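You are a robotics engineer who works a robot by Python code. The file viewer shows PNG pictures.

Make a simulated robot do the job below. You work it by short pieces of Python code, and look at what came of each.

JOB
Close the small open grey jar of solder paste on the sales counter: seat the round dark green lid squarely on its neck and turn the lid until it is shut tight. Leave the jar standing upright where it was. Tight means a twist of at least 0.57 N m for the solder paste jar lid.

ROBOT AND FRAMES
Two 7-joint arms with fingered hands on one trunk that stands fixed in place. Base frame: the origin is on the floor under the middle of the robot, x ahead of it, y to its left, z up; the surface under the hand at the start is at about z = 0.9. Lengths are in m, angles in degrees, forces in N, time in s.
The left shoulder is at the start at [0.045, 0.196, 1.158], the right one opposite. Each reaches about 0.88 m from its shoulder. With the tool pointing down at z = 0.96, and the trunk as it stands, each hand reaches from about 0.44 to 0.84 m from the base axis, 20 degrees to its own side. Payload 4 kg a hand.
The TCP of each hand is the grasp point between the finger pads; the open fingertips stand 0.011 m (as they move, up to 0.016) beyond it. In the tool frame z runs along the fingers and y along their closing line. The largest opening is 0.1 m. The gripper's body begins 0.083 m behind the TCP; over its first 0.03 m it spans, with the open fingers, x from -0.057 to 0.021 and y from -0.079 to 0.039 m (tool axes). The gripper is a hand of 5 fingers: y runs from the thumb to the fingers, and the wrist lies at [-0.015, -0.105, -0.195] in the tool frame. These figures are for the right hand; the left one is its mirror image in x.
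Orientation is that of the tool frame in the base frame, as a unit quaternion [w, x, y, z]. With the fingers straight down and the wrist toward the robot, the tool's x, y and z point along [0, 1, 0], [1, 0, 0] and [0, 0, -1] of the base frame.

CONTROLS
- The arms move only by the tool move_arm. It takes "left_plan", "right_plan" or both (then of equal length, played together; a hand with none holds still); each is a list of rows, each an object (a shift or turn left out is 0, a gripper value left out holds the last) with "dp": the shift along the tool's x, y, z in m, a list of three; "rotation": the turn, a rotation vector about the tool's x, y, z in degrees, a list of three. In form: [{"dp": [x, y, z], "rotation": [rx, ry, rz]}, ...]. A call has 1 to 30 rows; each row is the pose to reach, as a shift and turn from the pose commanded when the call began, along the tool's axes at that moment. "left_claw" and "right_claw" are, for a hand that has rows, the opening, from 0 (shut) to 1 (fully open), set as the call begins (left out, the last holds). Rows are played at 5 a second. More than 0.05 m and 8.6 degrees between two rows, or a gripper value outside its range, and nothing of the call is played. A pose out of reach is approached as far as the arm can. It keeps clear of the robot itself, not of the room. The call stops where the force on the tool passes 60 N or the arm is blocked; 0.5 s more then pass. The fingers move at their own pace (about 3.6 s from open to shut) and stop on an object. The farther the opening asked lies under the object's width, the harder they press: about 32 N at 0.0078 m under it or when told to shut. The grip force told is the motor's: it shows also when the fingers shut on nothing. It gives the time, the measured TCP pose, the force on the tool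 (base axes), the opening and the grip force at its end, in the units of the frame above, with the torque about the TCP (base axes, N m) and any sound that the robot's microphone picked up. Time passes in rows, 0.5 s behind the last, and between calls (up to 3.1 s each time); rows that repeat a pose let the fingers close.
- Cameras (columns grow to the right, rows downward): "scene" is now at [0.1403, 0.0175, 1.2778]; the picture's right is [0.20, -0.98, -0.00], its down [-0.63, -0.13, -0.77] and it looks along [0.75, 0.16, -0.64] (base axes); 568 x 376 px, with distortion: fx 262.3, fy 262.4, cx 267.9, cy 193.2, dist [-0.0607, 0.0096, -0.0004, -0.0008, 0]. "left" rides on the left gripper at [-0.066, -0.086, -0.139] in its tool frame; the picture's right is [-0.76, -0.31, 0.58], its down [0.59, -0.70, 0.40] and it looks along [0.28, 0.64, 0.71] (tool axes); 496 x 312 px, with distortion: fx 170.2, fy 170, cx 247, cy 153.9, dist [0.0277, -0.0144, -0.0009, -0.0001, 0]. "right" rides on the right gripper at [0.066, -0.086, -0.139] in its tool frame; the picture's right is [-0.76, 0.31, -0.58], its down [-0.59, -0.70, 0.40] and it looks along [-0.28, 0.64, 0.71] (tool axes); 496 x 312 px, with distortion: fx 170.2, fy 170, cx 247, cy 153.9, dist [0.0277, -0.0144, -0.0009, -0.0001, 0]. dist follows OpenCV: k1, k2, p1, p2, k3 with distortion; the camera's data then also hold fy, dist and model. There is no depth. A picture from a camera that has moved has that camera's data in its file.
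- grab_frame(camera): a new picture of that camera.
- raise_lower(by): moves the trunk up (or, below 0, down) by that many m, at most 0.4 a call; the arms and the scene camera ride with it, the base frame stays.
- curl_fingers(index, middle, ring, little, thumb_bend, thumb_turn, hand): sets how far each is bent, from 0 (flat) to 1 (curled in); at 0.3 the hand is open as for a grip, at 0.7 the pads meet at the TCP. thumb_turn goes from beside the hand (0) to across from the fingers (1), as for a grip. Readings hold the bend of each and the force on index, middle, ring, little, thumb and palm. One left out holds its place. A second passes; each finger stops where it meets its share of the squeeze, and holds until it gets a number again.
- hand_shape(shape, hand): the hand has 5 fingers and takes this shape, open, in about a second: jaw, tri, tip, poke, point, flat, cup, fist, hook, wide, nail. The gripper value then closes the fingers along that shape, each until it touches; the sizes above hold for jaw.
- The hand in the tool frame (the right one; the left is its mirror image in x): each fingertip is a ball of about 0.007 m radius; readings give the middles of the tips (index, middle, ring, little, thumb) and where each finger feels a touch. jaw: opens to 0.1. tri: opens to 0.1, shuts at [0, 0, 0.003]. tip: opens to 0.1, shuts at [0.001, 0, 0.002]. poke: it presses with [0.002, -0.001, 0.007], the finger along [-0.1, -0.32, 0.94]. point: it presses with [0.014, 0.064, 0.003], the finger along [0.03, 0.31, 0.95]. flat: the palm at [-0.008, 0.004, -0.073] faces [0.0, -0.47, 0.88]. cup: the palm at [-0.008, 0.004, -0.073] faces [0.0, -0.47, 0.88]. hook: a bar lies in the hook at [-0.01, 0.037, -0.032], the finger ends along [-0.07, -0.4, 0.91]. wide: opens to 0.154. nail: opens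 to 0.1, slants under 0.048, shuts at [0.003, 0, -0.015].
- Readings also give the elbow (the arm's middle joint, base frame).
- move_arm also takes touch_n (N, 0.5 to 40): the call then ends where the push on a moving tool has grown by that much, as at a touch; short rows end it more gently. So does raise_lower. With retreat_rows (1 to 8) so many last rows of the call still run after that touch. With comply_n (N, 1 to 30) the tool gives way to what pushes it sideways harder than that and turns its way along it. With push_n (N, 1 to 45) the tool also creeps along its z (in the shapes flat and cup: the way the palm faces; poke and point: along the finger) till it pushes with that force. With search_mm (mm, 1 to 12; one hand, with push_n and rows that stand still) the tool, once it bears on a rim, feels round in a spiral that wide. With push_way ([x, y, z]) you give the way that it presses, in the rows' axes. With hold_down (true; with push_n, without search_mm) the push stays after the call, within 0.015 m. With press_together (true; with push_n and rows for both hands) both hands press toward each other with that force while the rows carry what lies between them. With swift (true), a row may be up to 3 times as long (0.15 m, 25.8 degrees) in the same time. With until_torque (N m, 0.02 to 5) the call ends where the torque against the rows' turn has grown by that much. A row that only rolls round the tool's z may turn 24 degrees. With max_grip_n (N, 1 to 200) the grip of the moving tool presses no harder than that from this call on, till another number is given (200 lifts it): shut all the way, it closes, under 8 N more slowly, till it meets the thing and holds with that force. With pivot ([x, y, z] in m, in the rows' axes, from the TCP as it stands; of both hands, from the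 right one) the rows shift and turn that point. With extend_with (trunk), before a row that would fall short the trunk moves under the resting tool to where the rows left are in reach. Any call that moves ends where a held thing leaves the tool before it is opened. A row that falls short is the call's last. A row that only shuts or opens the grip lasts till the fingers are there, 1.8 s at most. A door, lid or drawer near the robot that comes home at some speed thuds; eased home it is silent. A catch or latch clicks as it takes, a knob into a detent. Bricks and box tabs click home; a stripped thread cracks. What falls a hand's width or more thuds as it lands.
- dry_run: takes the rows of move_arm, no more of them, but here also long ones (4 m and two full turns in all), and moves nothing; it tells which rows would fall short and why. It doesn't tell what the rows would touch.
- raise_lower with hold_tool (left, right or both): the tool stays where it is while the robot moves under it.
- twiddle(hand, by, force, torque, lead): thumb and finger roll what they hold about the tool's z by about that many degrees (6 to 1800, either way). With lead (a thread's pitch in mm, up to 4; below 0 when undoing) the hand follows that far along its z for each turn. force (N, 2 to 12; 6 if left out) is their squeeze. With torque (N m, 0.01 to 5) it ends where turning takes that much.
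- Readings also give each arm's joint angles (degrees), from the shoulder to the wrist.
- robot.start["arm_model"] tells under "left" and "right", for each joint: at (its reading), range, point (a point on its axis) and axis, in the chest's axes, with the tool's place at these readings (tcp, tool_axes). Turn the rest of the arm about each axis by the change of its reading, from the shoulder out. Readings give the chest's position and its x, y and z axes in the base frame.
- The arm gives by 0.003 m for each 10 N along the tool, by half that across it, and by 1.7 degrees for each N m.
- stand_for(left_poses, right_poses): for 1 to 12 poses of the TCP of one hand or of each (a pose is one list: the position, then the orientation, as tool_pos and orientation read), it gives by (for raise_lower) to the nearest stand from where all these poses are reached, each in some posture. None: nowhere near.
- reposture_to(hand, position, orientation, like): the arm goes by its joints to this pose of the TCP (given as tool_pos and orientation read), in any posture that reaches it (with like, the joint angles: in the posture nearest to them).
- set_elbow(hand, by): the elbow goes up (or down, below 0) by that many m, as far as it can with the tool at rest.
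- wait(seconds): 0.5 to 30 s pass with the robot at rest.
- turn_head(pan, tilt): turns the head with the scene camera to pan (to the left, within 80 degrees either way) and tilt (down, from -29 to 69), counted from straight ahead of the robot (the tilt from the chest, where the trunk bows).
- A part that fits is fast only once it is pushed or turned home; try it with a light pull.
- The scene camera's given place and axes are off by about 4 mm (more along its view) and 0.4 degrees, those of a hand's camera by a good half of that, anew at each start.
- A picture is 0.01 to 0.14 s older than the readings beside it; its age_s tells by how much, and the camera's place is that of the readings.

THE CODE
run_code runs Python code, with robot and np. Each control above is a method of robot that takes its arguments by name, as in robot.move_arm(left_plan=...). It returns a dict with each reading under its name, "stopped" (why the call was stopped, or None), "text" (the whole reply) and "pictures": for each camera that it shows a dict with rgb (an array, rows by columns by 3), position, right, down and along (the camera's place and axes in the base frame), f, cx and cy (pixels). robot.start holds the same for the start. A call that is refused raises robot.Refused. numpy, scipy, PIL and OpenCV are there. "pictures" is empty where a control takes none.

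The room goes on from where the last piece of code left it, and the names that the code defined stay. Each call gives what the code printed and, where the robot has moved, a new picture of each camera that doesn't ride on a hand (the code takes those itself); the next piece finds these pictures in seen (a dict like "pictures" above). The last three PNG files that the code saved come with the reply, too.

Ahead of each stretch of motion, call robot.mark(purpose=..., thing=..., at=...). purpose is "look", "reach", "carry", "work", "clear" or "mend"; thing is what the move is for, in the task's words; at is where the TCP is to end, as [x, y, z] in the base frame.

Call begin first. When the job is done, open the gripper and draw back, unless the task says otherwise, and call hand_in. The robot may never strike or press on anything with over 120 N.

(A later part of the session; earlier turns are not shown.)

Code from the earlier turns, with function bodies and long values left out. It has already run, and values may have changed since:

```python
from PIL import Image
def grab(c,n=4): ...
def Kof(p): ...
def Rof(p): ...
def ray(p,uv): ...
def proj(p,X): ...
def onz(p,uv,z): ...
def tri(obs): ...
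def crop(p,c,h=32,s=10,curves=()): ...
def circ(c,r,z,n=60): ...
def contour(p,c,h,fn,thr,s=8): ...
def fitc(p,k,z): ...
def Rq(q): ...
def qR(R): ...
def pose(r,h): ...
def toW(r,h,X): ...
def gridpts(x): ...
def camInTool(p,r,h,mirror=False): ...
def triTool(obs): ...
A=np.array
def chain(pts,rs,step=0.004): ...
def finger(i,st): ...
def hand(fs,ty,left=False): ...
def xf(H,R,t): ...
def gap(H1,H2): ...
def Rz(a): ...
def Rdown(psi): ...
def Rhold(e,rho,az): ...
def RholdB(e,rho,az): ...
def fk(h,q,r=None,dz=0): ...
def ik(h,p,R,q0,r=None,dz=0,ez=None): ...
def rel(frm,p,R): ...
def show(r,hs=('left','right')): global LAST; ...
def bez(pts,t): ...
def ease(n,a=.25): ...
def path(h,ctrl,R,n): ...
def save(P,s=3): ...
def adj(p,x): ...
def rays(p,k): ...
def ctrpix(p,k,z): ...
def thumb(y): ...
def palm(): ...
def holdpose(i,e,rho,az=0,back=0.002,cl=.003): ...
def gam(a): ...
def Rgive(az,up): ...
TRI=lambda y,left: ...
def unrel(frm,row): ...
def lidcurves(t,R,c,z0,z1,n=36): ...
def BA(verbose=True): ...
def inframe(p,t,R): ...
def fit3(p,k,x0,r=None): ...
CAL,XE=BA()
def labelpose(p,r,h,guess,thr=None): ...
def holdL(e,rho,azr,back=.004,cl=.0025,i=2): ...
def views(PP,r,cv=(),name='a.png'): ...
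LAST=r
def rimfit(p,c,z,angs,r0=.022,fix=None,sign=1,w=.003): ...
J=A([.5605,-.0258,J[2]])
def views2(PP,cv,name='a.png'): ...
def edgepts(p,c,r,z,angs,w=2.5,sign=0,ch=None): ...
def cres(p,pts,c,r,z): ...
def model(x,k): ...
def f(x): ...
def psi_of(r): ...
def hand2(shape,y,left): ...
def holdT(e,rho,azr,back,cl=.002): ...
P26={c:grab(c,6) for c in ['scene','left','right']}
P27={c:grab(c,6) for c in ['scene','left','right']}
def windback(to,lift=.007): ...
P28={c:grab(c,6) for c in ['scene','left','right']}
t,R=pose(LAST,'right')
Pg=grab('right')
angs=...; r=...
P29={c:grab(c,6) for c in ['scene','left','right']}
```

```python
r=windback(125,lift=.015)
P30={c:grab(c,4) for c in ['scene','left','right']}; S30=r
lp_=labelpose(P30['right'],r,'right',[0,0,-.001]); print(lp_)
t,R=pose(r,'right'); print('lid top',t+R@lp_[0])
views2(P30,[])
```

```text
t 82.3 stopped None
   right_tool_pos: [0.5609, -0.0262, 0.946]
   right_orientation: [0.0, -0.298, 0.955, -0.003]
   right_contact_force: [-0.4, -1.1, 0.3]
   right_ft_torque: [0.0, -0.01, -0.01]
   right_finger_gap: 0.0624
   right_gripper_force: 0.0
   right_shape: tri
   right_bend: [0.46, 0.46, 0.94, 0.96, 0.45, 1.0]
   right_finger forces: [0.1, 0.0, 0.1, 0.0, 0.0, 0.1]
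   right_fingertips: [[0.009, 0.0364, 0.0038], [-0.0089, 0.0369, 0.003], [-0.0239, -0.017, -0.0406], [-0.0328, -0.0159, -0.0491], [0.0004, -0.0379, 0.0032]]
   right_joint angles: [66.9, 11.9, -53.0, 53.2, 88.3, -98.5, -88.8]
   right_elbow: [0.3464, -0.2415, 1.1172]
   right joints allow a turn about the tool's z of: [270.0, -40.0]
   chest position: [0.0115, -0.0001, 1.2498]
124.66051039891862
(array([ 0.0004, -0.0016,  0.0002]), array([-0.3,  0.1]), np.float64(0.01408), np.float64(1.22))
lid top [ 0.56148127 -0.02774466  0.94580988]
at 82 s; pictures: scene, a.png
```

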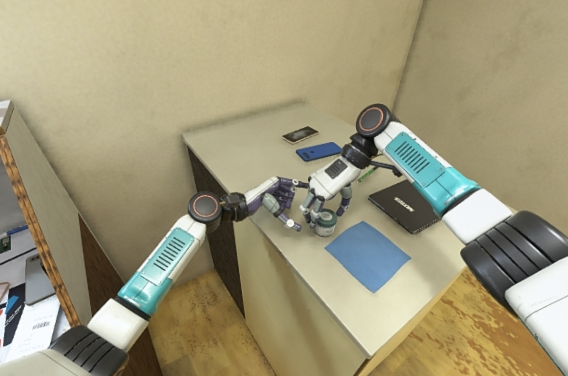

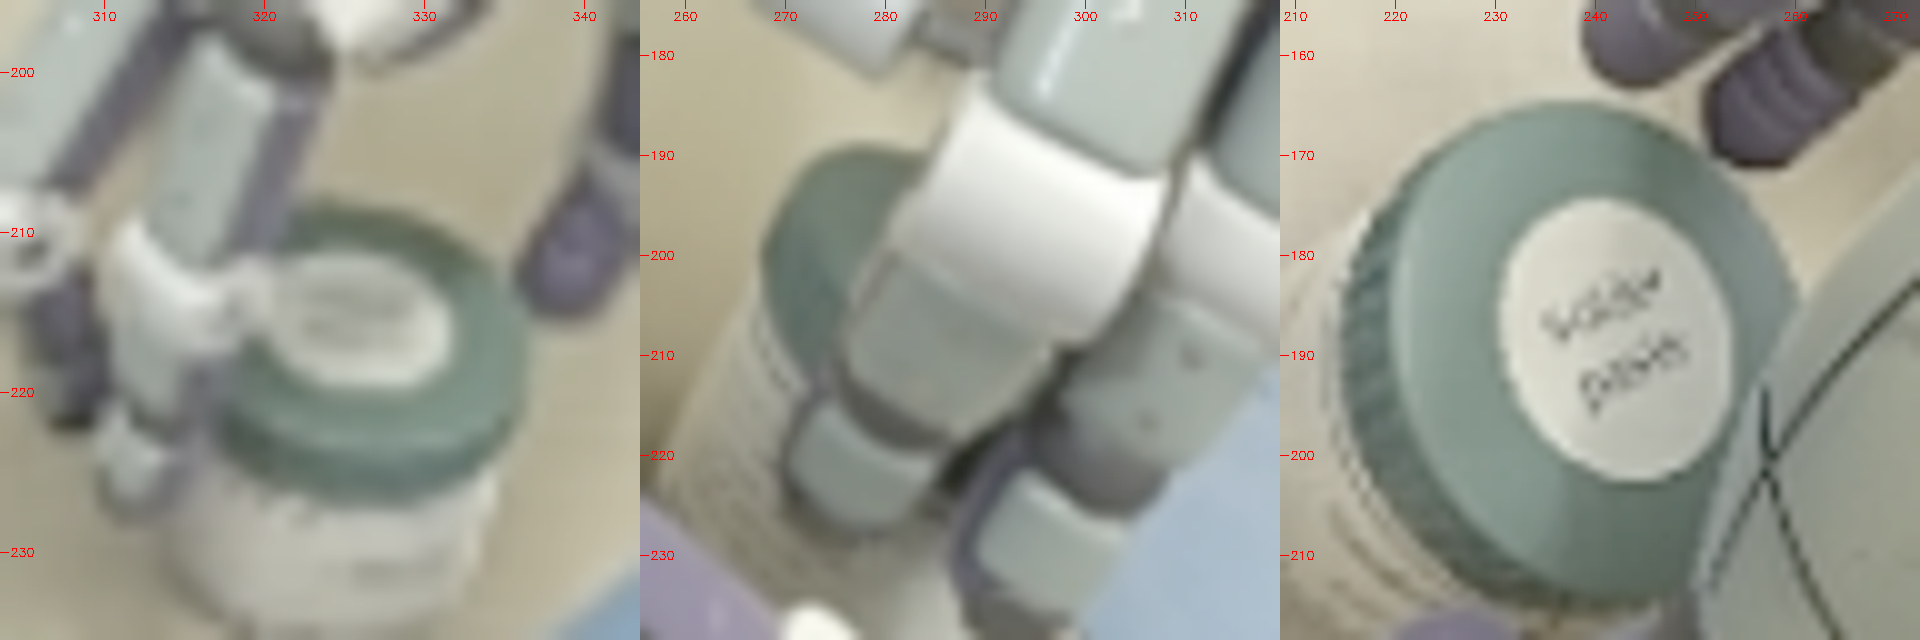

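```python
r=robot.move_arm(right_plan=[{'dp':[0,-.0012,0]}]*3,right_claw=0,max_grip_n=24); print(r['right_tool_pos'],r['right_gripper_force'],r['right_fingertips'])
ft=A(r['right_fingertips']); cy=((ft[0,1]+ft[1,1])/2+.0012+ft[4,1])/2; print(cy)
angs=[0,0,0,0,0]+list(np.r_[4,np.arange(12,78,8.1)])
r=robot.move_arm(right_plan=[{'rotation':[0,0,float(a)]} for a in angs],pivot=[0,float(cy),0],push_n=20,until_torque=.12); show(r,['right']); print(psi_of(r))
P31={c:grab(c,6) for c in ['scene','left','right']}; S31=r
views2(P31,[])
Image.fromarray(gam(np.hstack([crop(P29['left'],(284,220),32,12),crop(P31['left'],(284,220),32,12)]))).save('b.png')
```

```text
[0.5618, -0.0274, 0.9462] 0.0 [[0.0095, 0.03, 0.0038], [-0.0089, 0.0313, 0.004], [-0.0239, -0.017, -0.0406], [-0.0328, -0.0159, -0.0491], [0.0003, -0.0344, 0.0025]]
-0.0012749999999999984
t 87.9 stopped None
   right_tool_pos: [0.5648, -0.0258, 0.9434]
   right_orientation: [0.009, 0.357, 0.934, 0.003]
   right_contact_force: [-1.1, 0.0, 19.2]
   right_ft_torque: [-0.08, -0.01, 0.14]
   right_finger_gap: 0.0392
   right_gripper_force: 24.5
   right_shape: tri
   right_bend: [0.55, 0.52, 1.0, 1.0, 0.58, 1.0]
   right_finger forces: [13.5, 14.0, 0.0, 0.1, 27.7, 0.0]
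   right_fingertips: [[0.0101, 0.0253, 0.0033], [-0.0088, 0.0301, 0.0029], [-0.0228, -0.0195, -0.0536], [-0.0322, -0.0169, -0.0632], [-0.0045, -0.0313, 0.001]]
   right_touch: [[0.0073, 0.0227, 0.0047], [-0.0091, 0.0255, 0.0024], -, -, [-0.0051, -0.0258, 0.0017]]
   right_joint angles: [49.4, 25.3, -46.9, 94.7, 51.2, -72.3, -1.0]
   right_elbow: [0.2807, -0.3216, 1.0451]
   right joints allow a turn about the tool's z of: [90.0, -110.0]
   chest position: [0.0093, 0.0001, 1.2482]
48.168647692655036
at 88 s; pictures: scene, a.png, b.png
```

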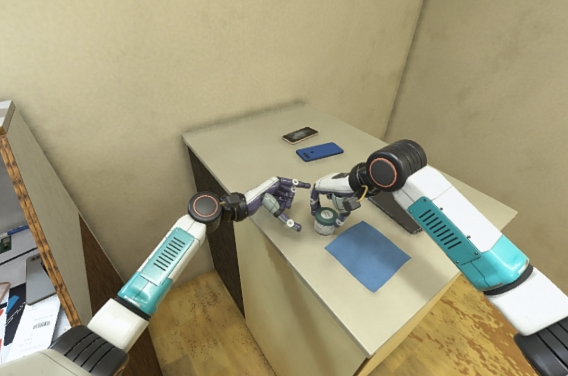

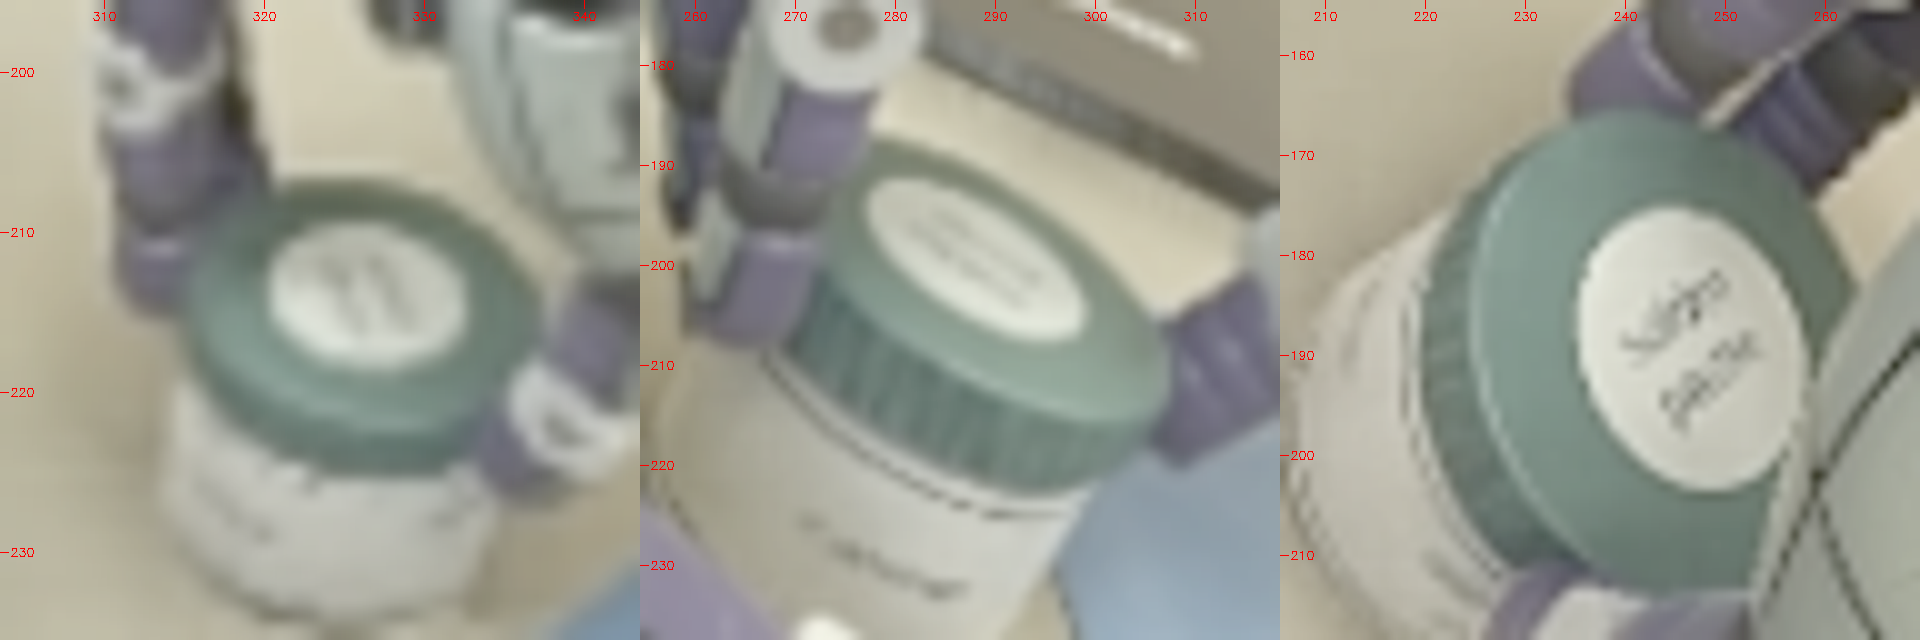

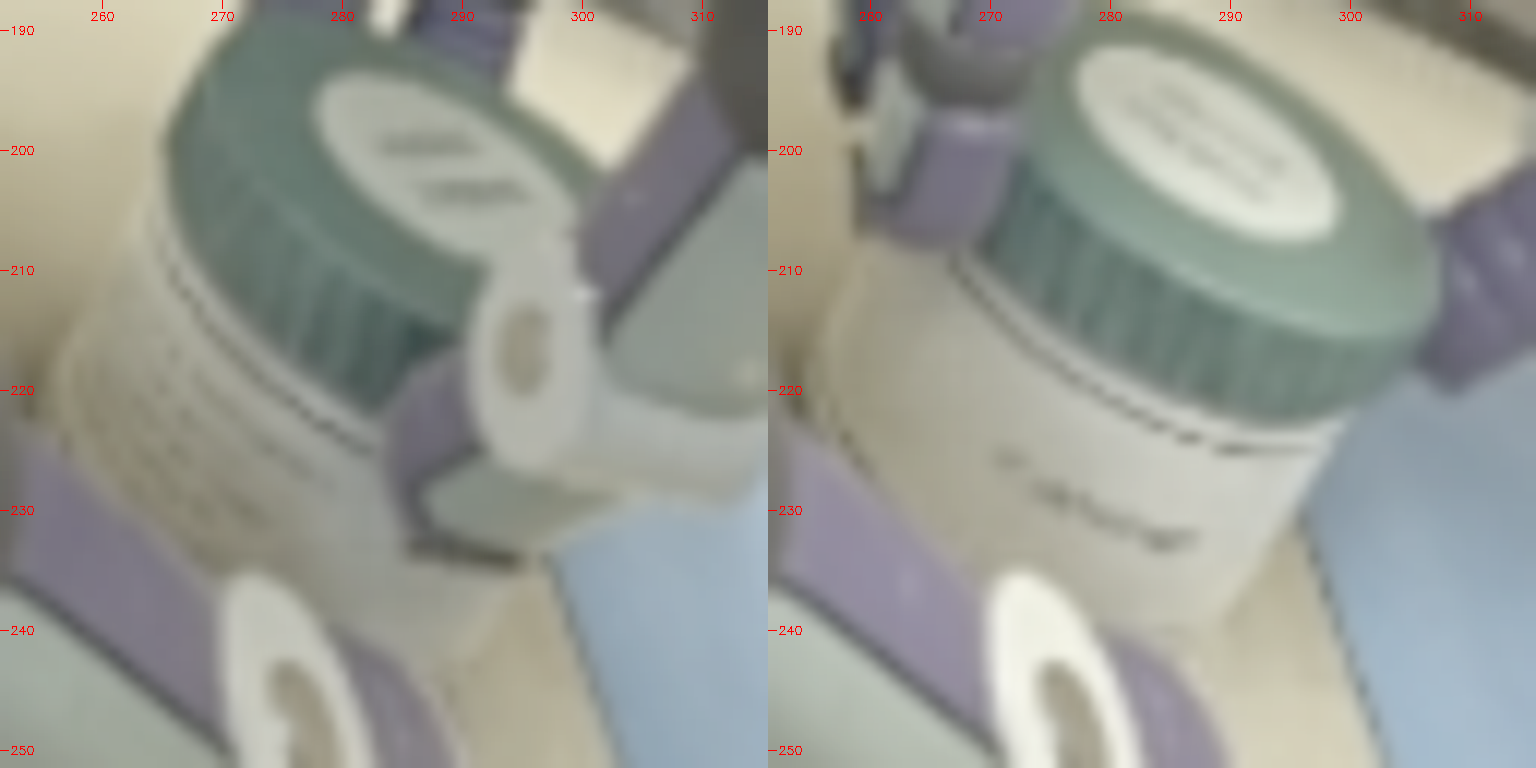

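```python
t,R=pose(LAST,'right')
goal=t+R@A([-.003,-.002,0])+[0,0,.013]
rows=[rel((t,R),t+[0,0,.013],R)]*3+[rel((t,R),t+[0,0,.013]+(goal-t-[0,0,.013])*s,Rz(-30*s)@R) for s in ease(5)]
r=robot.move_arm(right_plan=rows,right_claw=.58); show(r,['right']); print(psi_of(r))
P32={c:grab(c,6) for c in ['scene','left','right']}; S32=r
lp_=labelpose(P32['right'],r,'right',[0,0,-.001]); print(lp_)
t,R=pose(r,'right'); LT=t+R@lp_[0]; print('lid top',LT)
pl=adj(P32['left'],CAL['left']); pts=edgepts(pl,LT,.0141,.9455,range(0,360,15),2.5,-1); print('left',fitc(pl,pts,.9455))
views2(P32,[(circ(LT,.0141,.9455,30),(255,0,0))])
J=A([LT[0],LT[1],J[2]])
ps2=np.arange(-50,41,10)
RW=[xf(hand2('tri',.031,False),Rdown(s),[J[0],J[1],.9455]) for s in ps2]; HR=xf(hand2('tri',.036,False),R,t)
print(ps2)
for azr in (52,60):
  for e,rho,back in ((39,12,.008),(39,12,.011),(38,14,.010)):
    H,Rl,p,ha,hb,y=holdT(e,rho,azr,back); Ho=xf(hand2('tip',.037,True),Rl,p)
    print(azr,e,rho,back,p.round(3),round(ha,3),round(hb,3),(A([gap(H,W) for W in RW])*1000).round().astype(int).tolist(),gap(Ho,HR).round(4))
  print(robot.dry_run(left_plan=path('left',[p+[-.02,.03,.015],p],Rl,10))['text'])
```

```text
t 90.1 stopped None
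   right_tool_pos: [0.5639, -0.0309, 0.9443]
   right_orientation: [0.004, 0.589, 0.808, -0.008]
   right_contact_force: [-0.1, -0.6, 0.9]
   right_ft_torque: [-0.02, 0.01, 0.01]
   right_finger_gap: 0.0577
   right_gripper_force: 0.0
   right_shape: tri
   right_bend: [0.47, 0.47, 0.93, 0.96, 0.46, 1.0]
   right_finger forces: [0.1, 0.0, 0.1, 0.0, 0.0, 0.1]
   right_fingertips: [[0.0086, 0.036, 0.0036], [-0.0079, 0.0361, 0.003], [-0.0247, -0.0169, -0.0408], [-0.0337, -0.0164, -0.0488], [-0.0003, -0.0363, 0.0029]]
   right_joint angles: [46.6, 21.4, -47.1, 101.0, 27.7, -83.9, 32.4]
   right_elbow: [0.2746, -0.3019, 1.0285]
   right joints allow a turn about the tool's z of: [60.0, -140.0]
   chest position: [0.0124, -0.0001, 1.2497]
17.815124521175317
(array([-0.0007,  0.0019, -0.0036]), array([-0.4,  0.6]), np.float64(0.01408), np.float64(0.94))
lid top [ 0.56593371 -0.03092153  0.94789493]
left (array([ 0.56794482, -0.03442523]), np.float64(0.014434982755265571), np.float64(0.00024905268099093783))
[-50 -40 -30 -20 -10   0  10  20  30  40]
52 39 12 0.008 [ 0.56  -0.022  0.917] 0.02 0.01 [0, 2, 5, 7, 8, 8, 6, 2, -2, -7] 0.0014
52 39 12 0.011 [ 0.559 -0.019  0.917] 0.019 0.01 [2, 4, 8, 9, 9, 9, 9, 4, 0, -4] 0.0037
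52 38 14 0.01 [ 0.559 -0.02   0.918] 0.021 0.01 [2, 4, 7, 10, 10, 10, 7, 2, -2, -6] 0.0015
left max step 0.011 5.7
every row is in reach
left fingertips at the last pose, as now bent (base frame): [[0.606, 0.007, 0.928], [0.532, 0.001, 0.928], [0.521, 0.012, 0.921], [0.517, 0.024, 0.918], [0.511, -0.048, 0.904]]
60 39 12 0.008 [ 0.562 -0.021  0.917] 0.02 0.01 [2, 5, 8, 8, 8, 7, 3, -2, -6, -9] -0.0024
60 39 12 0.011 [ 0.56  -0.018  0.917] 0.019 0.01 [4, 7, 9, 9, 9, 10, 5, 1, -3, -7] -0.0002
60 38 14 0.01 [ 0.561 -0.019  0.918] 0.021 0.01 [3, 7, 10, 10, 10, 8, 3, -1, -5, -9] -0.0023
left max step 0.01 4.8
every row is in reach
left fingertips at the last pose, as now bent (base frame): [[0.611, 0.001, 0.928], [0.537, 0.005, 0.928], [0.528, 0.018, 0.921], [0.524, 0.03, 0.918], [0.509, -0.041, 0.904]]
at 90 s; pictures: scene, a.png
```

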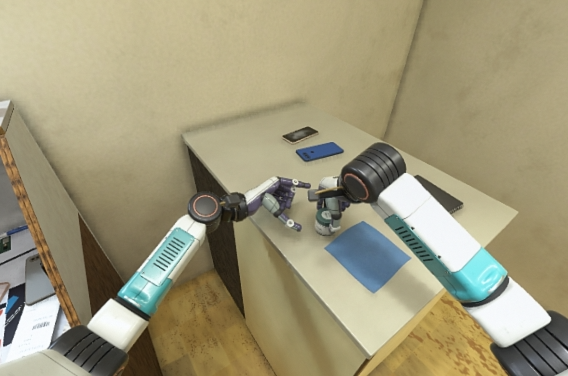

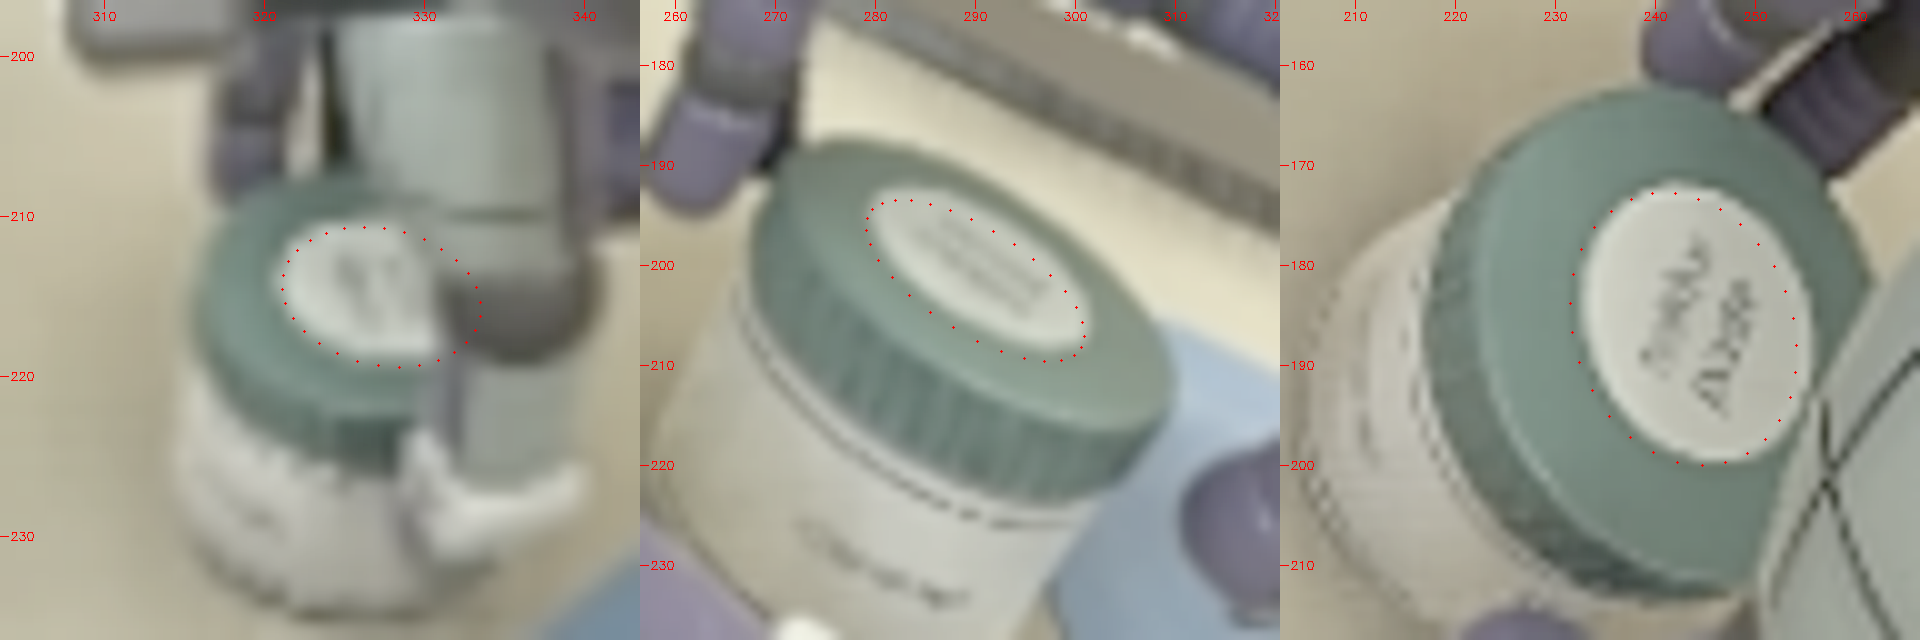

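```python
J=A([.5663,-.0306,J[2]])
RW=[xf(hand2('tri',.031,False),Rdown(s),[J[0],J[1],.946]) for s in ps2]
def gap2(H,W): return gap(H[H[:,2]<.985],W), gap(H[H[:,2]>=.985],W)
print(ps2)
for azr in (52,60,68):
  for e,rho,back in ((38,11,.009),(36,13,.009),(35,15,.009)):
    H,Rl,p,ha,hb,y=holdT(e,rho,azr,back); dz=max(0,.013-hb); H[:,2]+=dz
    g=(A([gap2(H,W) for W in RW])*1000).round().astype(int)
    print(azr,e,rho,back,round(p[2]+dz,4),round(ha+dz,3),round(hb+dz,3),g[:,0].tolist(),g[:,1].tolist())
```

```text
[-50 -40 -30 -20 -10   0  10  20  30  40]
52 38 11 0.009 0.9197 0.022 0.013 [0, 2, 5, 8, 7, 7, 7, 2, -2, -6] [45, 33, 24, 18, 17, 21, 27, 13, 8, 11]
52 36 13 0.009 0.9206 0.024 0.013 [0, 3, 6, 10, 9, 8, 5, 1, -3, -7] [49, 38, 29, 25, 25, 29, 31, 19, 15, 20]
52 35 15 0.009 0.9216 0.026 0.013 [0, 3, 6, 11, 9, 8, 4, -1, -5, -9] [53, 42, 34, 30, 30, 35, 34, 24, 21, 25]
60 38 11 0.009 0.9197 0.022 0.013 [1, 5, 8, 8, 7, 7, 3, -1, -6, -9] [35, 25, 19, 17, 20, 27, 16, 8, 10, 20]
60 36 13 0.009 0.9206 0.024 0.013 [2, 5, 9, 9, 8, 6, 2, -2, -7, -10] [40, 31, 25, 24, 28, 34, 21, 15, 18, 28]
60 35 15 0.009 0.9216 0.026 0.013 [2, 5, 10, 10, 8, 4, 0, -4, -8, -11] [44, 35, 30, 30, 34, 37, 25, 21, 24, 34]
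68 38 11 0.009 0.9197 0.022 0.013 [4, 8, 8, 7, 7, 4, 0, -5, -8, -10] [27, 20, 17, 19, 25, 18, 9, 9, 17, 32]
68 36 13 0.009 0.9206 0.024 0.013 [4, 9, 9, 8, 7, 3, -2, -6, -9, -10] [32, 26, 24, 27, 34, 23, 16, 17, 26, 40]
68 35 15 0.009 0.9216 0.026 0.013 [5, 9, 10, 9, 5, 1, -3, -7, -11, -11] [37, 31, 30, 32, 39, 27, 21, 23, 32, 46]
at 90 s; pictures: none, as the robot has not moved
```

```python
H,RhL,phL,ha,hb,y=holdT(37,12,52,.009); phL[2]+=max(0,.013-hb); print(phL)
fw=np.cross(RhL[:,1]*[1,1,0],[0,0,1]); fw/=np.linalg.norm(fw)
tl,Rl0=pose(LAST,'left'); tr,Rr0=pose(LAST,'right'); pre=phL-fw*.026+[0,0,.008]
lp=path('left',[phL-fw*.055+[0,0,.025],pre],RhL,9); rp=path('right',[[.5662,-.0306,.946]],Rdown(12),9)
JARS=A([[J[0],J[1],z,.025] for z in (.91,.92,.93)])
ok=True
for i,(a,b) in enumerate(zip(lp,rp)):
    p1,R1=unrel((tl,Rl0),a);p2,R2=unrel((tr,Rr0),b); H1=xf(hand2('tip',max(.039,.057-.0026*i),True),R1,p1);H2=xf(hand2('tri',.036,False),R2,p2)
    g=((H1[:,2]-H1[:,3]).min().round(3),gap(H1,H2).round(3),gap(H1,JARS).round(3)); print(*g); ok&=g[0]>.905 and g[1]>.006 and g[2]>.004
d=robot.dry_run(left_plan=lp,right_plan=rp); print(d['text'])
if ok and 'every row' in d['text']:
    robot.mark(purpose='reach',thing='grey jar of solder paste',at=phL.tolist())
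    r=robot.move_arm(left_plan=lp,right_plan=rp,left_claw=.62); show(r)
    if r['stopped'] is None:
        r=robot.move_arm(left_plan=path('left',[phL],RhL,9),touch_n=3); show(r,['left'])
    P33={c:grab(c,4) for c in ['scene','left','right']}; S33=r
    print(toW(r,'left',r['left_fingertips']).round(4))
    views(P33,r)
```

```text
[ 0.55998281 -0.02065949  0.92018932]
left max step 0.01 6.5
right max step 0.0 0.9
0.926 0.024 0.044
0.925 0.021 0.045
0.922 0.02 0.043
0.92 0.022 0.037
0.917 0.025 0.033
0.915 0.026 0.028
0.913 0.024 0.024
0.911 0.019 0.02
0.911 0.018 0.019
every row is in reach
left fingertips at the last pose, as now bent (base frame): [[0.593, 0.031, 0.937], [0.519, 0.022, 0.938], [0.508, 0.033, 0.931], [0.503, 0.045, 0.928], [0.499, -0.028, 0.916]]
right fingertips at the last pose, as now bent (base frame): [[0.6, -0.014, 0.942], [0.603, -0.031, 0.943], [0.555, -0.058, 0.987], [0.558, -0.066, 0.995], [0.53, -0.038, 0.943]]
t 92.3 stopped None
   left_tool_pos: [0.5476, 0.0037, 0.929]
   left_orientation: [0.42, 0.476, 0.758, -0.152]
   left_contact_force: [0.6, 0.6, 0.3]
   left_ft_torque: [0.03, -0.01, -0.03]
   left_finger_gap: 0.06
   left_gripper_force: 0.0
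   left_shape: tip
   left_bend: [0.45, 0.91, 0.93, 0.96, 0.46, 1.0]
   left_finger forces: [0.0, 0.1, 0.1, 0.0, 0.0, 0.0]
   left_fingertips: [[-0.0004, 0.0376, 0.0045], [0.0094, -0.0117, -0.0325], [0.0234, -0.0167, -0.0408], [0.0332, -0.0157, -0.0498], [-0.0001, -0.0391, 0.0034]]
   left_joint angles: [4.8, -1.2, -19.0, 112.8, -8.1, -48.4, 65.0]
   left_elbow: [0.0754, 0.1778, 0.9069]
   right_tool_pos: [0.5671, -0.0311, 0.9452]
   right_orientation: [0.002, 0.632, 0.775, 0.003]
   right_contact_force: [0.7, 0.0, -0.6]
   right_ft_torque: [-0.02, -0.05, 0.0]
   right_finger_gap: 0.0577
   right_gripper_force: 0.0
   right_shape: tri
   right_bend: [0.47, 0.47, 0.93, 0.96, 0.46, 1.0]
   right_finger forces: [0.0, 0.0, 0.0, 0.0, 0.1, 0.0]
   right_fingertips: [[0.0086, 0.036, 0.0036], [-0.0079, 0.0361, 0.003], [-0.0247, -0.0169, -0.0408], [-0.0337, -0.0164, -0.0488], [-0.0003, -0.0363, 0.0029]]
   right_joint angles: [46.0, 20.3, -46.6, 101.3, 23.8, -86.0, 37.9]
   right_elbow: [0.2764, -0.2941, 1.0222]
   left joints allow a turn about the tool's z of: [250.0, -10.0]
   right joints allow a turn about the tool's z of: [50.0, -150.0]
   chest position: [0.0129, 0.0001, 1.2475]
left max step 0.004 0.0
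t 94.7 stopped None
   left_tool_pos: [0.558, -0.0233, 0.9187]
   left_orientation: [0.42, 0.473, 0.76, -0.151]
   left_contact_force: [0.5, -0.1, -0.1]
   left_ft_torque: [0.0, 0.01, 0.01]
   left_finger_gap: 0.06
   left_gripper_force: 0.0
   left_shape: tip
   left_bend: [0.45, 0.91, 0.93, 0.96, 0.46, 1.0]
   left_finger forces: [0.0, 0.0, 0.1, 0.0, 0.0, 0.0]
   left_fingertips: [[-0.0004, 0.0376, 0.0045], [0.0094, -0.0117, -0.0325], [0.0234, -0.0167, -0.0408], [0.0332, -0.0157, -0.0498], [-0.0001, -0.0391, 0.0034]]
   left_joint angles: [11.9, 7.2, -31.0, 107.9, -15.5, -49.6, 85.1]
   left_elbow: [0.1134, 0.2242, 0.9143]
   left joints allow a turn about the tool's z of: [240.0, -30.0]
   chest position: [0.0129, 0.0003, 1.2477]
[[ 0.5921 -0.0073  0.9226]
 [ 0.5301 -0.0033  0.929 ]
 [ 0.519   0.0076  0.9222]
 [ 0.5134  0.0196  0.9201]
 [ 0.5267 -0.0453  0.9102]]
at 95 s; pictures: scene, a.png
```

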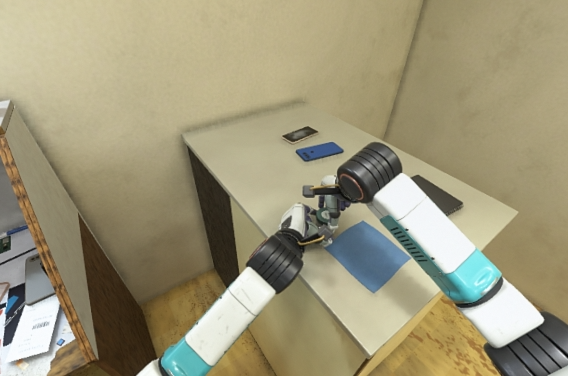

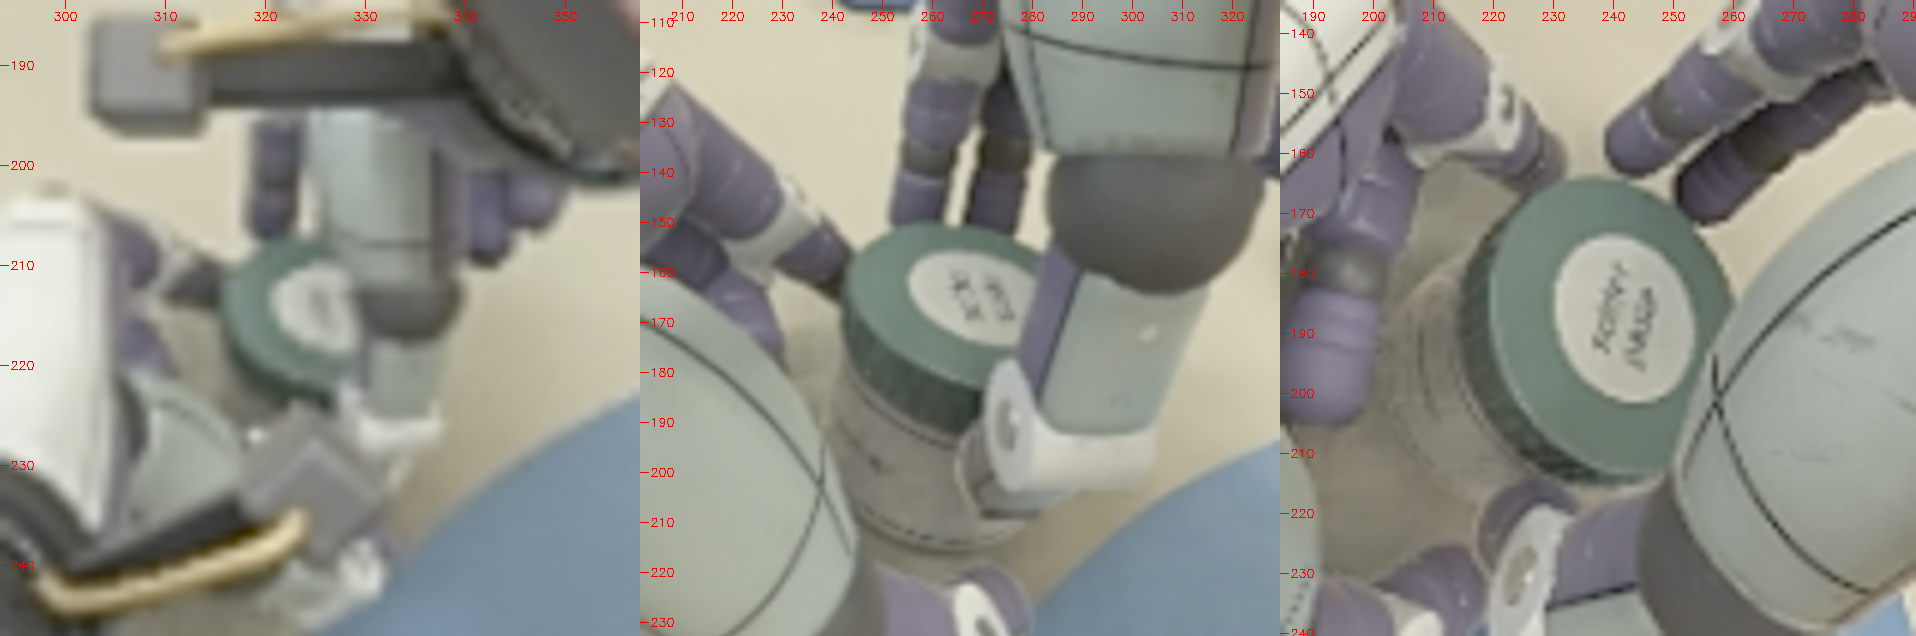

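```python
tl,Rl0=pose(LAST,'left'); tr,Rr0=pose(LAST,'right')
robot.mark(purpose='work',thing='dark green lid',at=tr.tolist())
r=robot.move_arm(left_plan=[rel((tl,Rl0),tl+[.0026,.0017,.0012],Rl0)]*8,right_plan=[{'dp':[0.0005,-.0005,-.0003]}]*8,left_claw=0,right_claw=0,max_grip_n=200); show(r)
P34={c:grab(c,4) for c in ['scene','left','right']}; S34=r
print(toW(r,'left',r['left_fingertips']).round(4))
views(P34,r)
```

```text
t 96.7 stopped None
   left_tool_pos: [0.5616, -0.0205, 0.9201]
   left_orientation: [0.419, 0.472, 0.76, -0.152]
   left_contact_force: [-1.0, 2.7, 0.5]
   left_mean force: [-0.07, 0.82, -0.04]
   left_ft_torque: [-0.02, 0.06, -0.05]
   left_finger_gap: 0.0313
   left_gripper_force: 32.1
   left_shape: tip
   left_bend: [0.57, 0.98, 0.99, 1.0, 0.55, 1.0]
   left_finger forces: [27.4, 0.0, 0.1, 0.0, 27.1, 0.1]
   left_fingertips: [[-0.0004, 0.0218, 0.004], [0.0084, -0.0153, -0.042], [0.0225, -0.0183, -0.05], [0.0318, -0.0186, -0.0592], [0.0008, -0.029, 0.0027]]
   left_touch: [[-0.0011, 0.0192, 0.0049], -, -, -, [0.0008, -0.0252, 0.0037]]
   left_joint angles: [13.4, 9.0, -32.5, 107.7, -15.1, -50.3, 87.4]
   left_elbow: [0.1231, 0.2344, 0.9165]
   right_tool_pos: [0.5667, -0.0301, 0.9453]
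   right_orientation: [0.001, 0.63, 0.777, 0.002]
   right_contact_force: [0.7, -0.7, 2.0]
   right_mean force: [-0.13, -0.65, 1.11]
   right_ft_torque: [0.01, 0.02, 0.06]
   right_finger_gap: 0.0363
   right_gripper_force: 32.4
   right_shape: tri
   right_bend: [0.54, 0.55, 1.0, 1.0, 0.55, 1.0]
   right_finger forces: [16.4, 15.6, 0.1, 0.0, 32.6, 0.1]
   right_fingertips: [[0.0082, 0.0266, 0.004], [-0.0098, 0.0262, 0.0024], [-0.0231, -0.0206, -0.0524], [-0.0309, -0.0162, -0.0617], [0.0001, -0.0325, 0.0023]]
   right_touch: [[0.0084, 0.0228, 0.0043], [-0.0094, 0.0227, 0.0042], -, -, [-0.0006, -0.0282, 0.0029]]
   right_joint angles: [46.1, 20.2, -46.6, 101.4, 24.0, -86.2, 37.8]
   right_elbow: [0.2764, -0.2941, 1.0222]
   left joints allow a turn about the tool's z of: [250.0, -40.0]
   right joints allow a turn about the tool's z of: [50.0, -140.0]
   chest position: [0.0128, 0.0003, 1.2476]
[[ 0.5821 -0.0122  0.9216]
 [ 0.5262  0.003   0.9363]
 [ 0.5169  0.0149  0.9296]
 [ 0.5102  0.026   0.9279]
 [ 0.5382 -0.0364  0.9131]]
at 97 s; pictures: scene, a.png
```

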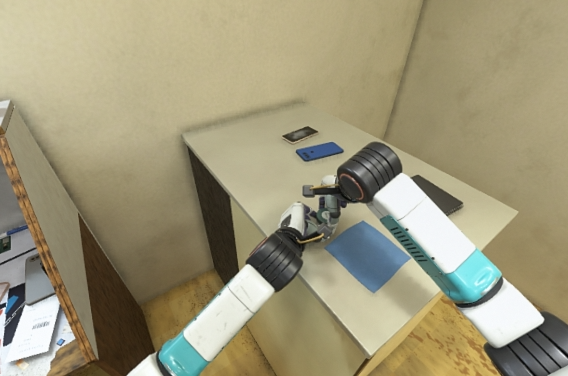

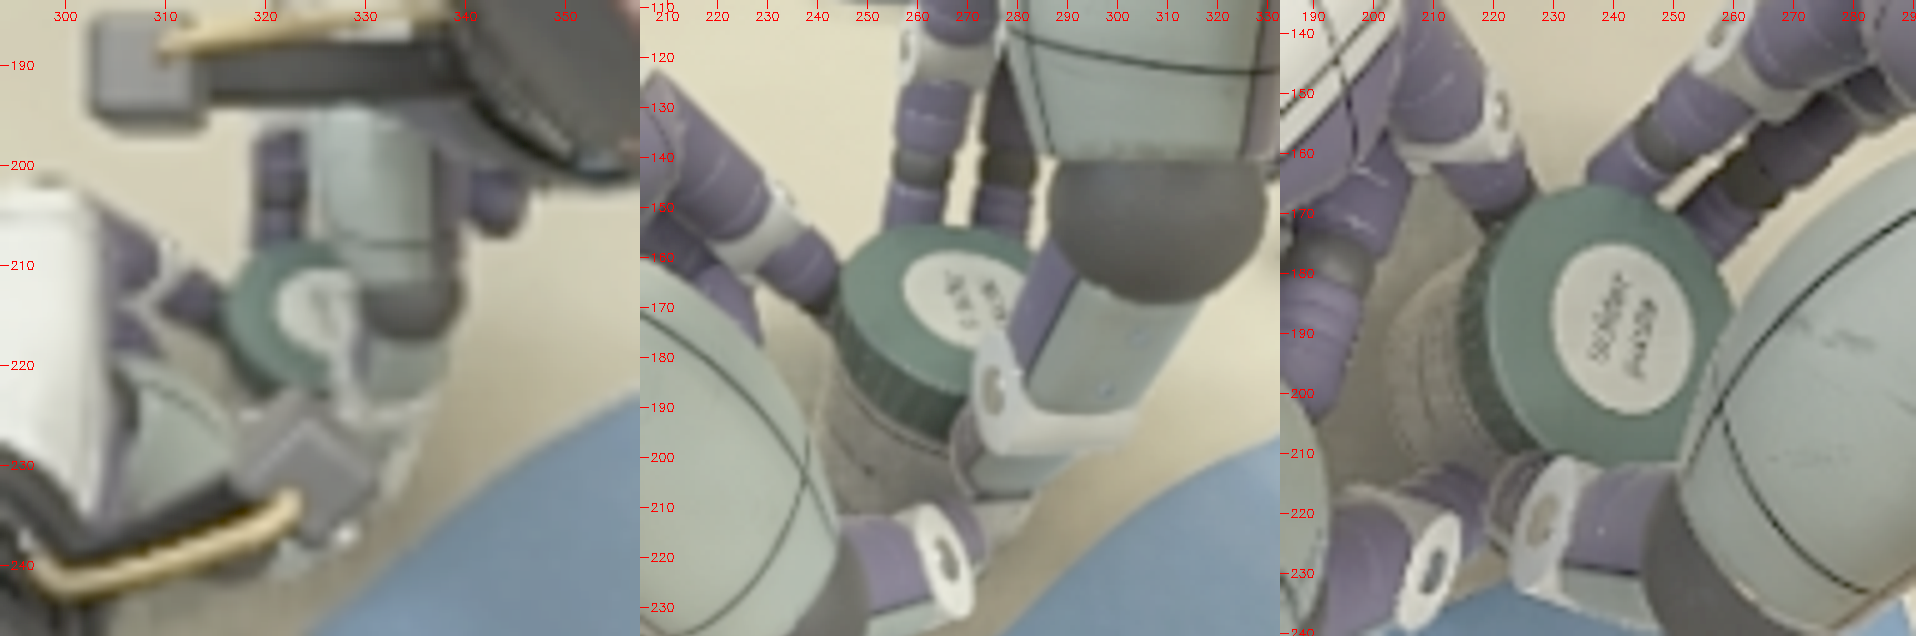

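```python
r=robot.move_arm(right_plan=[{'rotation':[0,0,float(a)]} for a in np.arange(3,28,3)],pivot=[-.0003,-.0025,0],until_torque=.75); show(r); print(psi_of(r))
P35={c:grab(c,4) for c in ['scene','left','right']}; S35=r
views(P35,r)
```

```text
t 99.6 stopped None
   left_tool_pos: [0.5608, -0.0212, 0.9203]
   left_orientation: [0.415, 0.479, 0.757, -0.157]
   left_contact_force: [-0.1, -2.2, 2.3]
   left_ft_torque: [-0.01, 0.2, -0.56]
   left_finger_gap: 0.0319
   left_gripper_force: 31.7
   left_shape: tip
   left_bend: [0.56, 1.0, 1.0, 1.0, 0.58, 1.0]
   left_finger forces: [27.8, 0.1, 0.0, 0.0, 32.3, 0.0]
   left_fingertips: [[-0.0014, 0.0244, 0.0042], [0.008, -0.0149, -0.0489], [0.0236, -0.0196, -0.0558], [0.0321, -0.0169, -0.0626], [0.0021, -0.0267, 0.0026]]
   left_touch: [[-0.0014, 0.0199, 0.0027], -, -, -, [0.0012, -0.0235, 0.0034]]
   left_joint angles: [13.9, 9.7, -32.7, 107.8, -13.4, -50.3, 86.8]
   left_elbow: [0.1239, 0.2383, 0.9213]
   right_tool_pos: [0.5677, -0.0312, 0.9479]
   right_orientation: [0.001, 0.789, 0.615, 0.005]
   right_contact_force: [0.3, 1.1, 0.1]
   right_ft_torque: [-0.02, -0.11, 0.56]
   right_finger_gap: 0.0341
   right_gripper_force: 31.7
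   right_shape: tri
   right_bend: [0.55, 0.54, 1.0, 1.0, 0.58, 1.0]
   right_finger forces: [17.7, 16.2, 0.0, 0.0, 31.5, 0.1]
   right_fingertips: [[0.0093, 0.026, 0.0036], [-0.0082, 0.0263, 0.0038], [-0.023, -0.0189, -0.0534], [-0.0325, -0.0176, -0.0621], [-0.0018, -0.0317, 0.0034]]
   right_touch: [[0.0082, 0.0221, 0.0047], [-0.0077, 0.0229, 0.0038], -, -, [-0.0017, -0.0279, 0.0028]]
   right_joint angles: [45.5, 12.8, -46.9, 99.1, 8.1, -100.4, 58.6]
   right_elbow: [0.2804, -0.2521, 1.0132]
   right joints allow a turn about the tool's z of: [20.0, -170.0]
   chest position: [0.0126, 0.0002, 1.2476]
-14.130945772353247
at 100 s; pictures: scene, a.png
```

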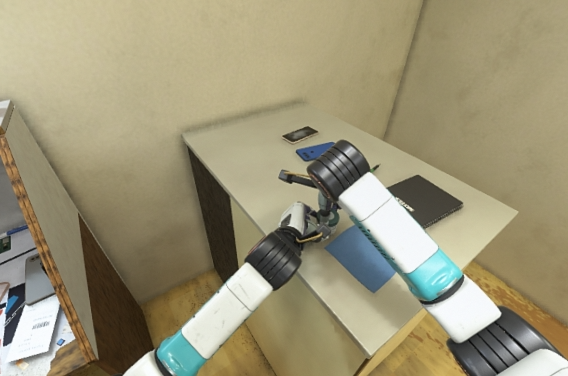

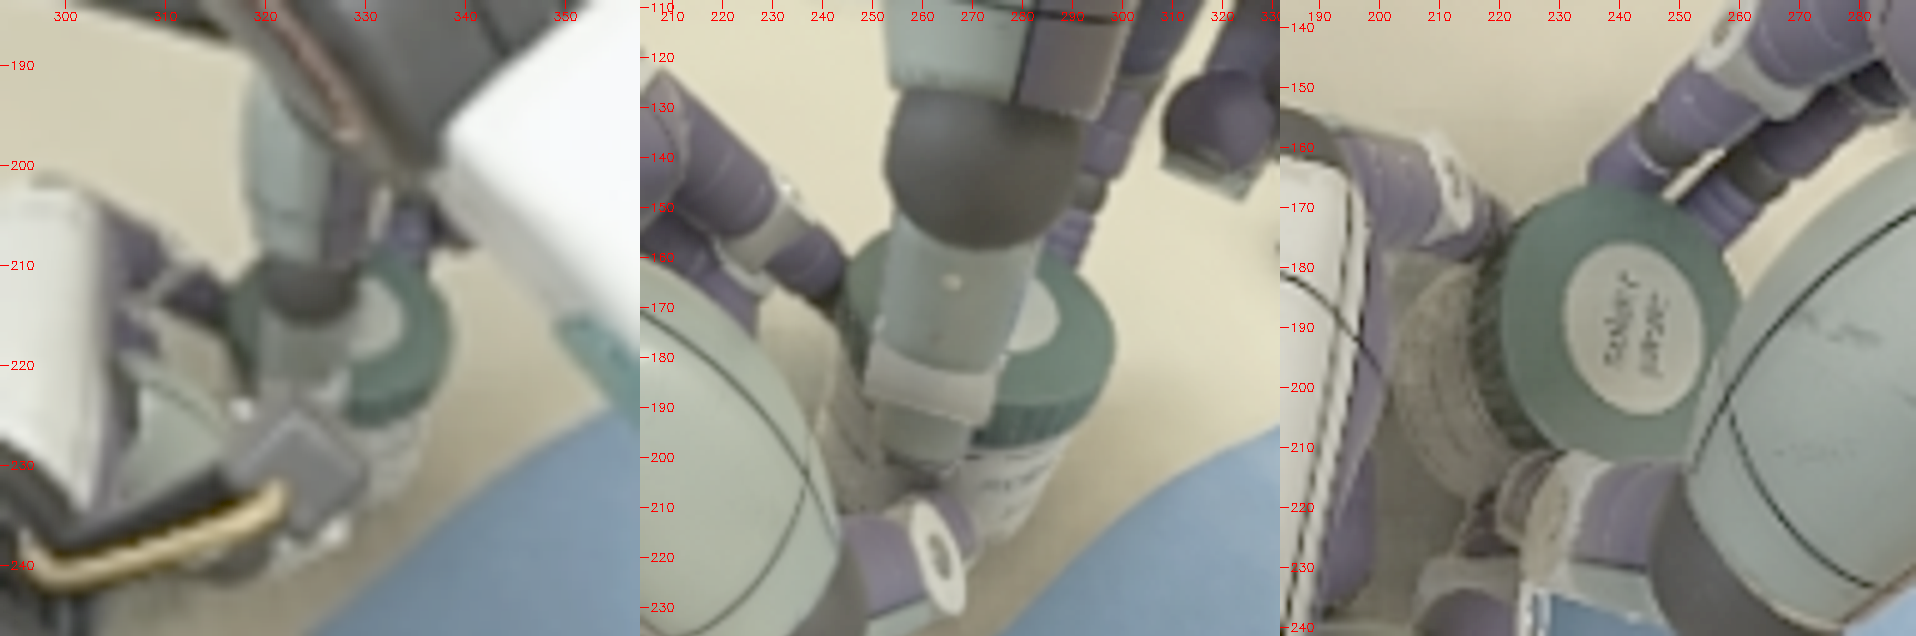

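```python
r=robot.move_arm(right_plan=[{'rotation':[0,0,float(a)]} for a in np.arange(2,15,2)],pivot=[-.001,-.0025,0],until_torque=.22); show(r); print(psi_of(r))
P36={c:grab(c,4) for c in ['scene','left','right']}; S36=r
views(P36,r)
```

```text
t 101.4 stopped None
   left_tool_pos: [0.5607, -0.0141, 0.917]
   left_orientation: [0.413, 0.474, 0.763, -0.15]
   left_contact_force: [-7.7, 9.9, 0.3]
   left_ft_torque: [0.04, 0.11, -0.13]
   left_finger_gap: 0.0114
   left_gripper_force: 8.9
   left_shape: tip
   left_bend: [0.68, 1.0, 1.0, 1.0, 0.58, 1.0]
   left_finger forces: [13.8, 0.0, 0.0, 0.0, 14.3, 0.1]
   left_fingertips: [[-0.0013, 0.0098, 0.0016], [0.0072, -0.0152, -0.0469], [0.0226, -0.0188, -0.054], [0.0318, -0.0166, -0.0603], [-0.0011, -0.0214, 0.0015]]
   left_touch: [[-0.0044, 0.0075, 0.0043], -, -, -, [-0.0042, -0.0215, 0.0099]]
   left_joint angles: [13.4, 9.8, -32.3, 108.1, -14.3, -50.7, 87.1]
   left_elbow: [0.122, 0.2397, 0.9147]
   right_tool_pos: [0.5685, -0.0368, 0.9476]
   right_orientation: [0.008, 0.864, 0.504, 0.003]
   right_contact_force: [6.9, -8.9, 2.4]
   right_ft_torque: [-0.21, -0.26, 0.07]
   right_finger_gap: 0.0374
   right_gripper_force: 32.7
   right_shape: tri
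   right_bend: [0.52, 0.54, 1.0, 1.0, 0.55, 0.98]
   right_finger forces: [20.2, 20.9, 0.1, 0.0, 28.7, 0.0]
   right_fingertips: [[0.0052, 0.0297, 0.0035], [-0.011, 0.0269, 0.0037], [-0.023, -0.0189, -0.0534], [-0.0325, -0.0176, -0.0621], [0.0034, -0.0302, 0.0033]]
   right_touch: [[0.0059, 0.0263, 0.0037], [-0.0099, 0.0239, 0.0044], -, -, [0.0036, -0.027, 0.0032]]
   right_joint angles: [46.7, 9.1, -47.5, 95.1, 1.5, -108.3, 69.3]
   right_elbow: [0.2837, -0.2293, 1.0176]
   right joints allow a turn about the tool's z of: [10.0, -190.0]
   chest position: [0.0131, 0.0002, 1.247]
-29.485736939916084
at 101 s; pictures: scene, a.png
```

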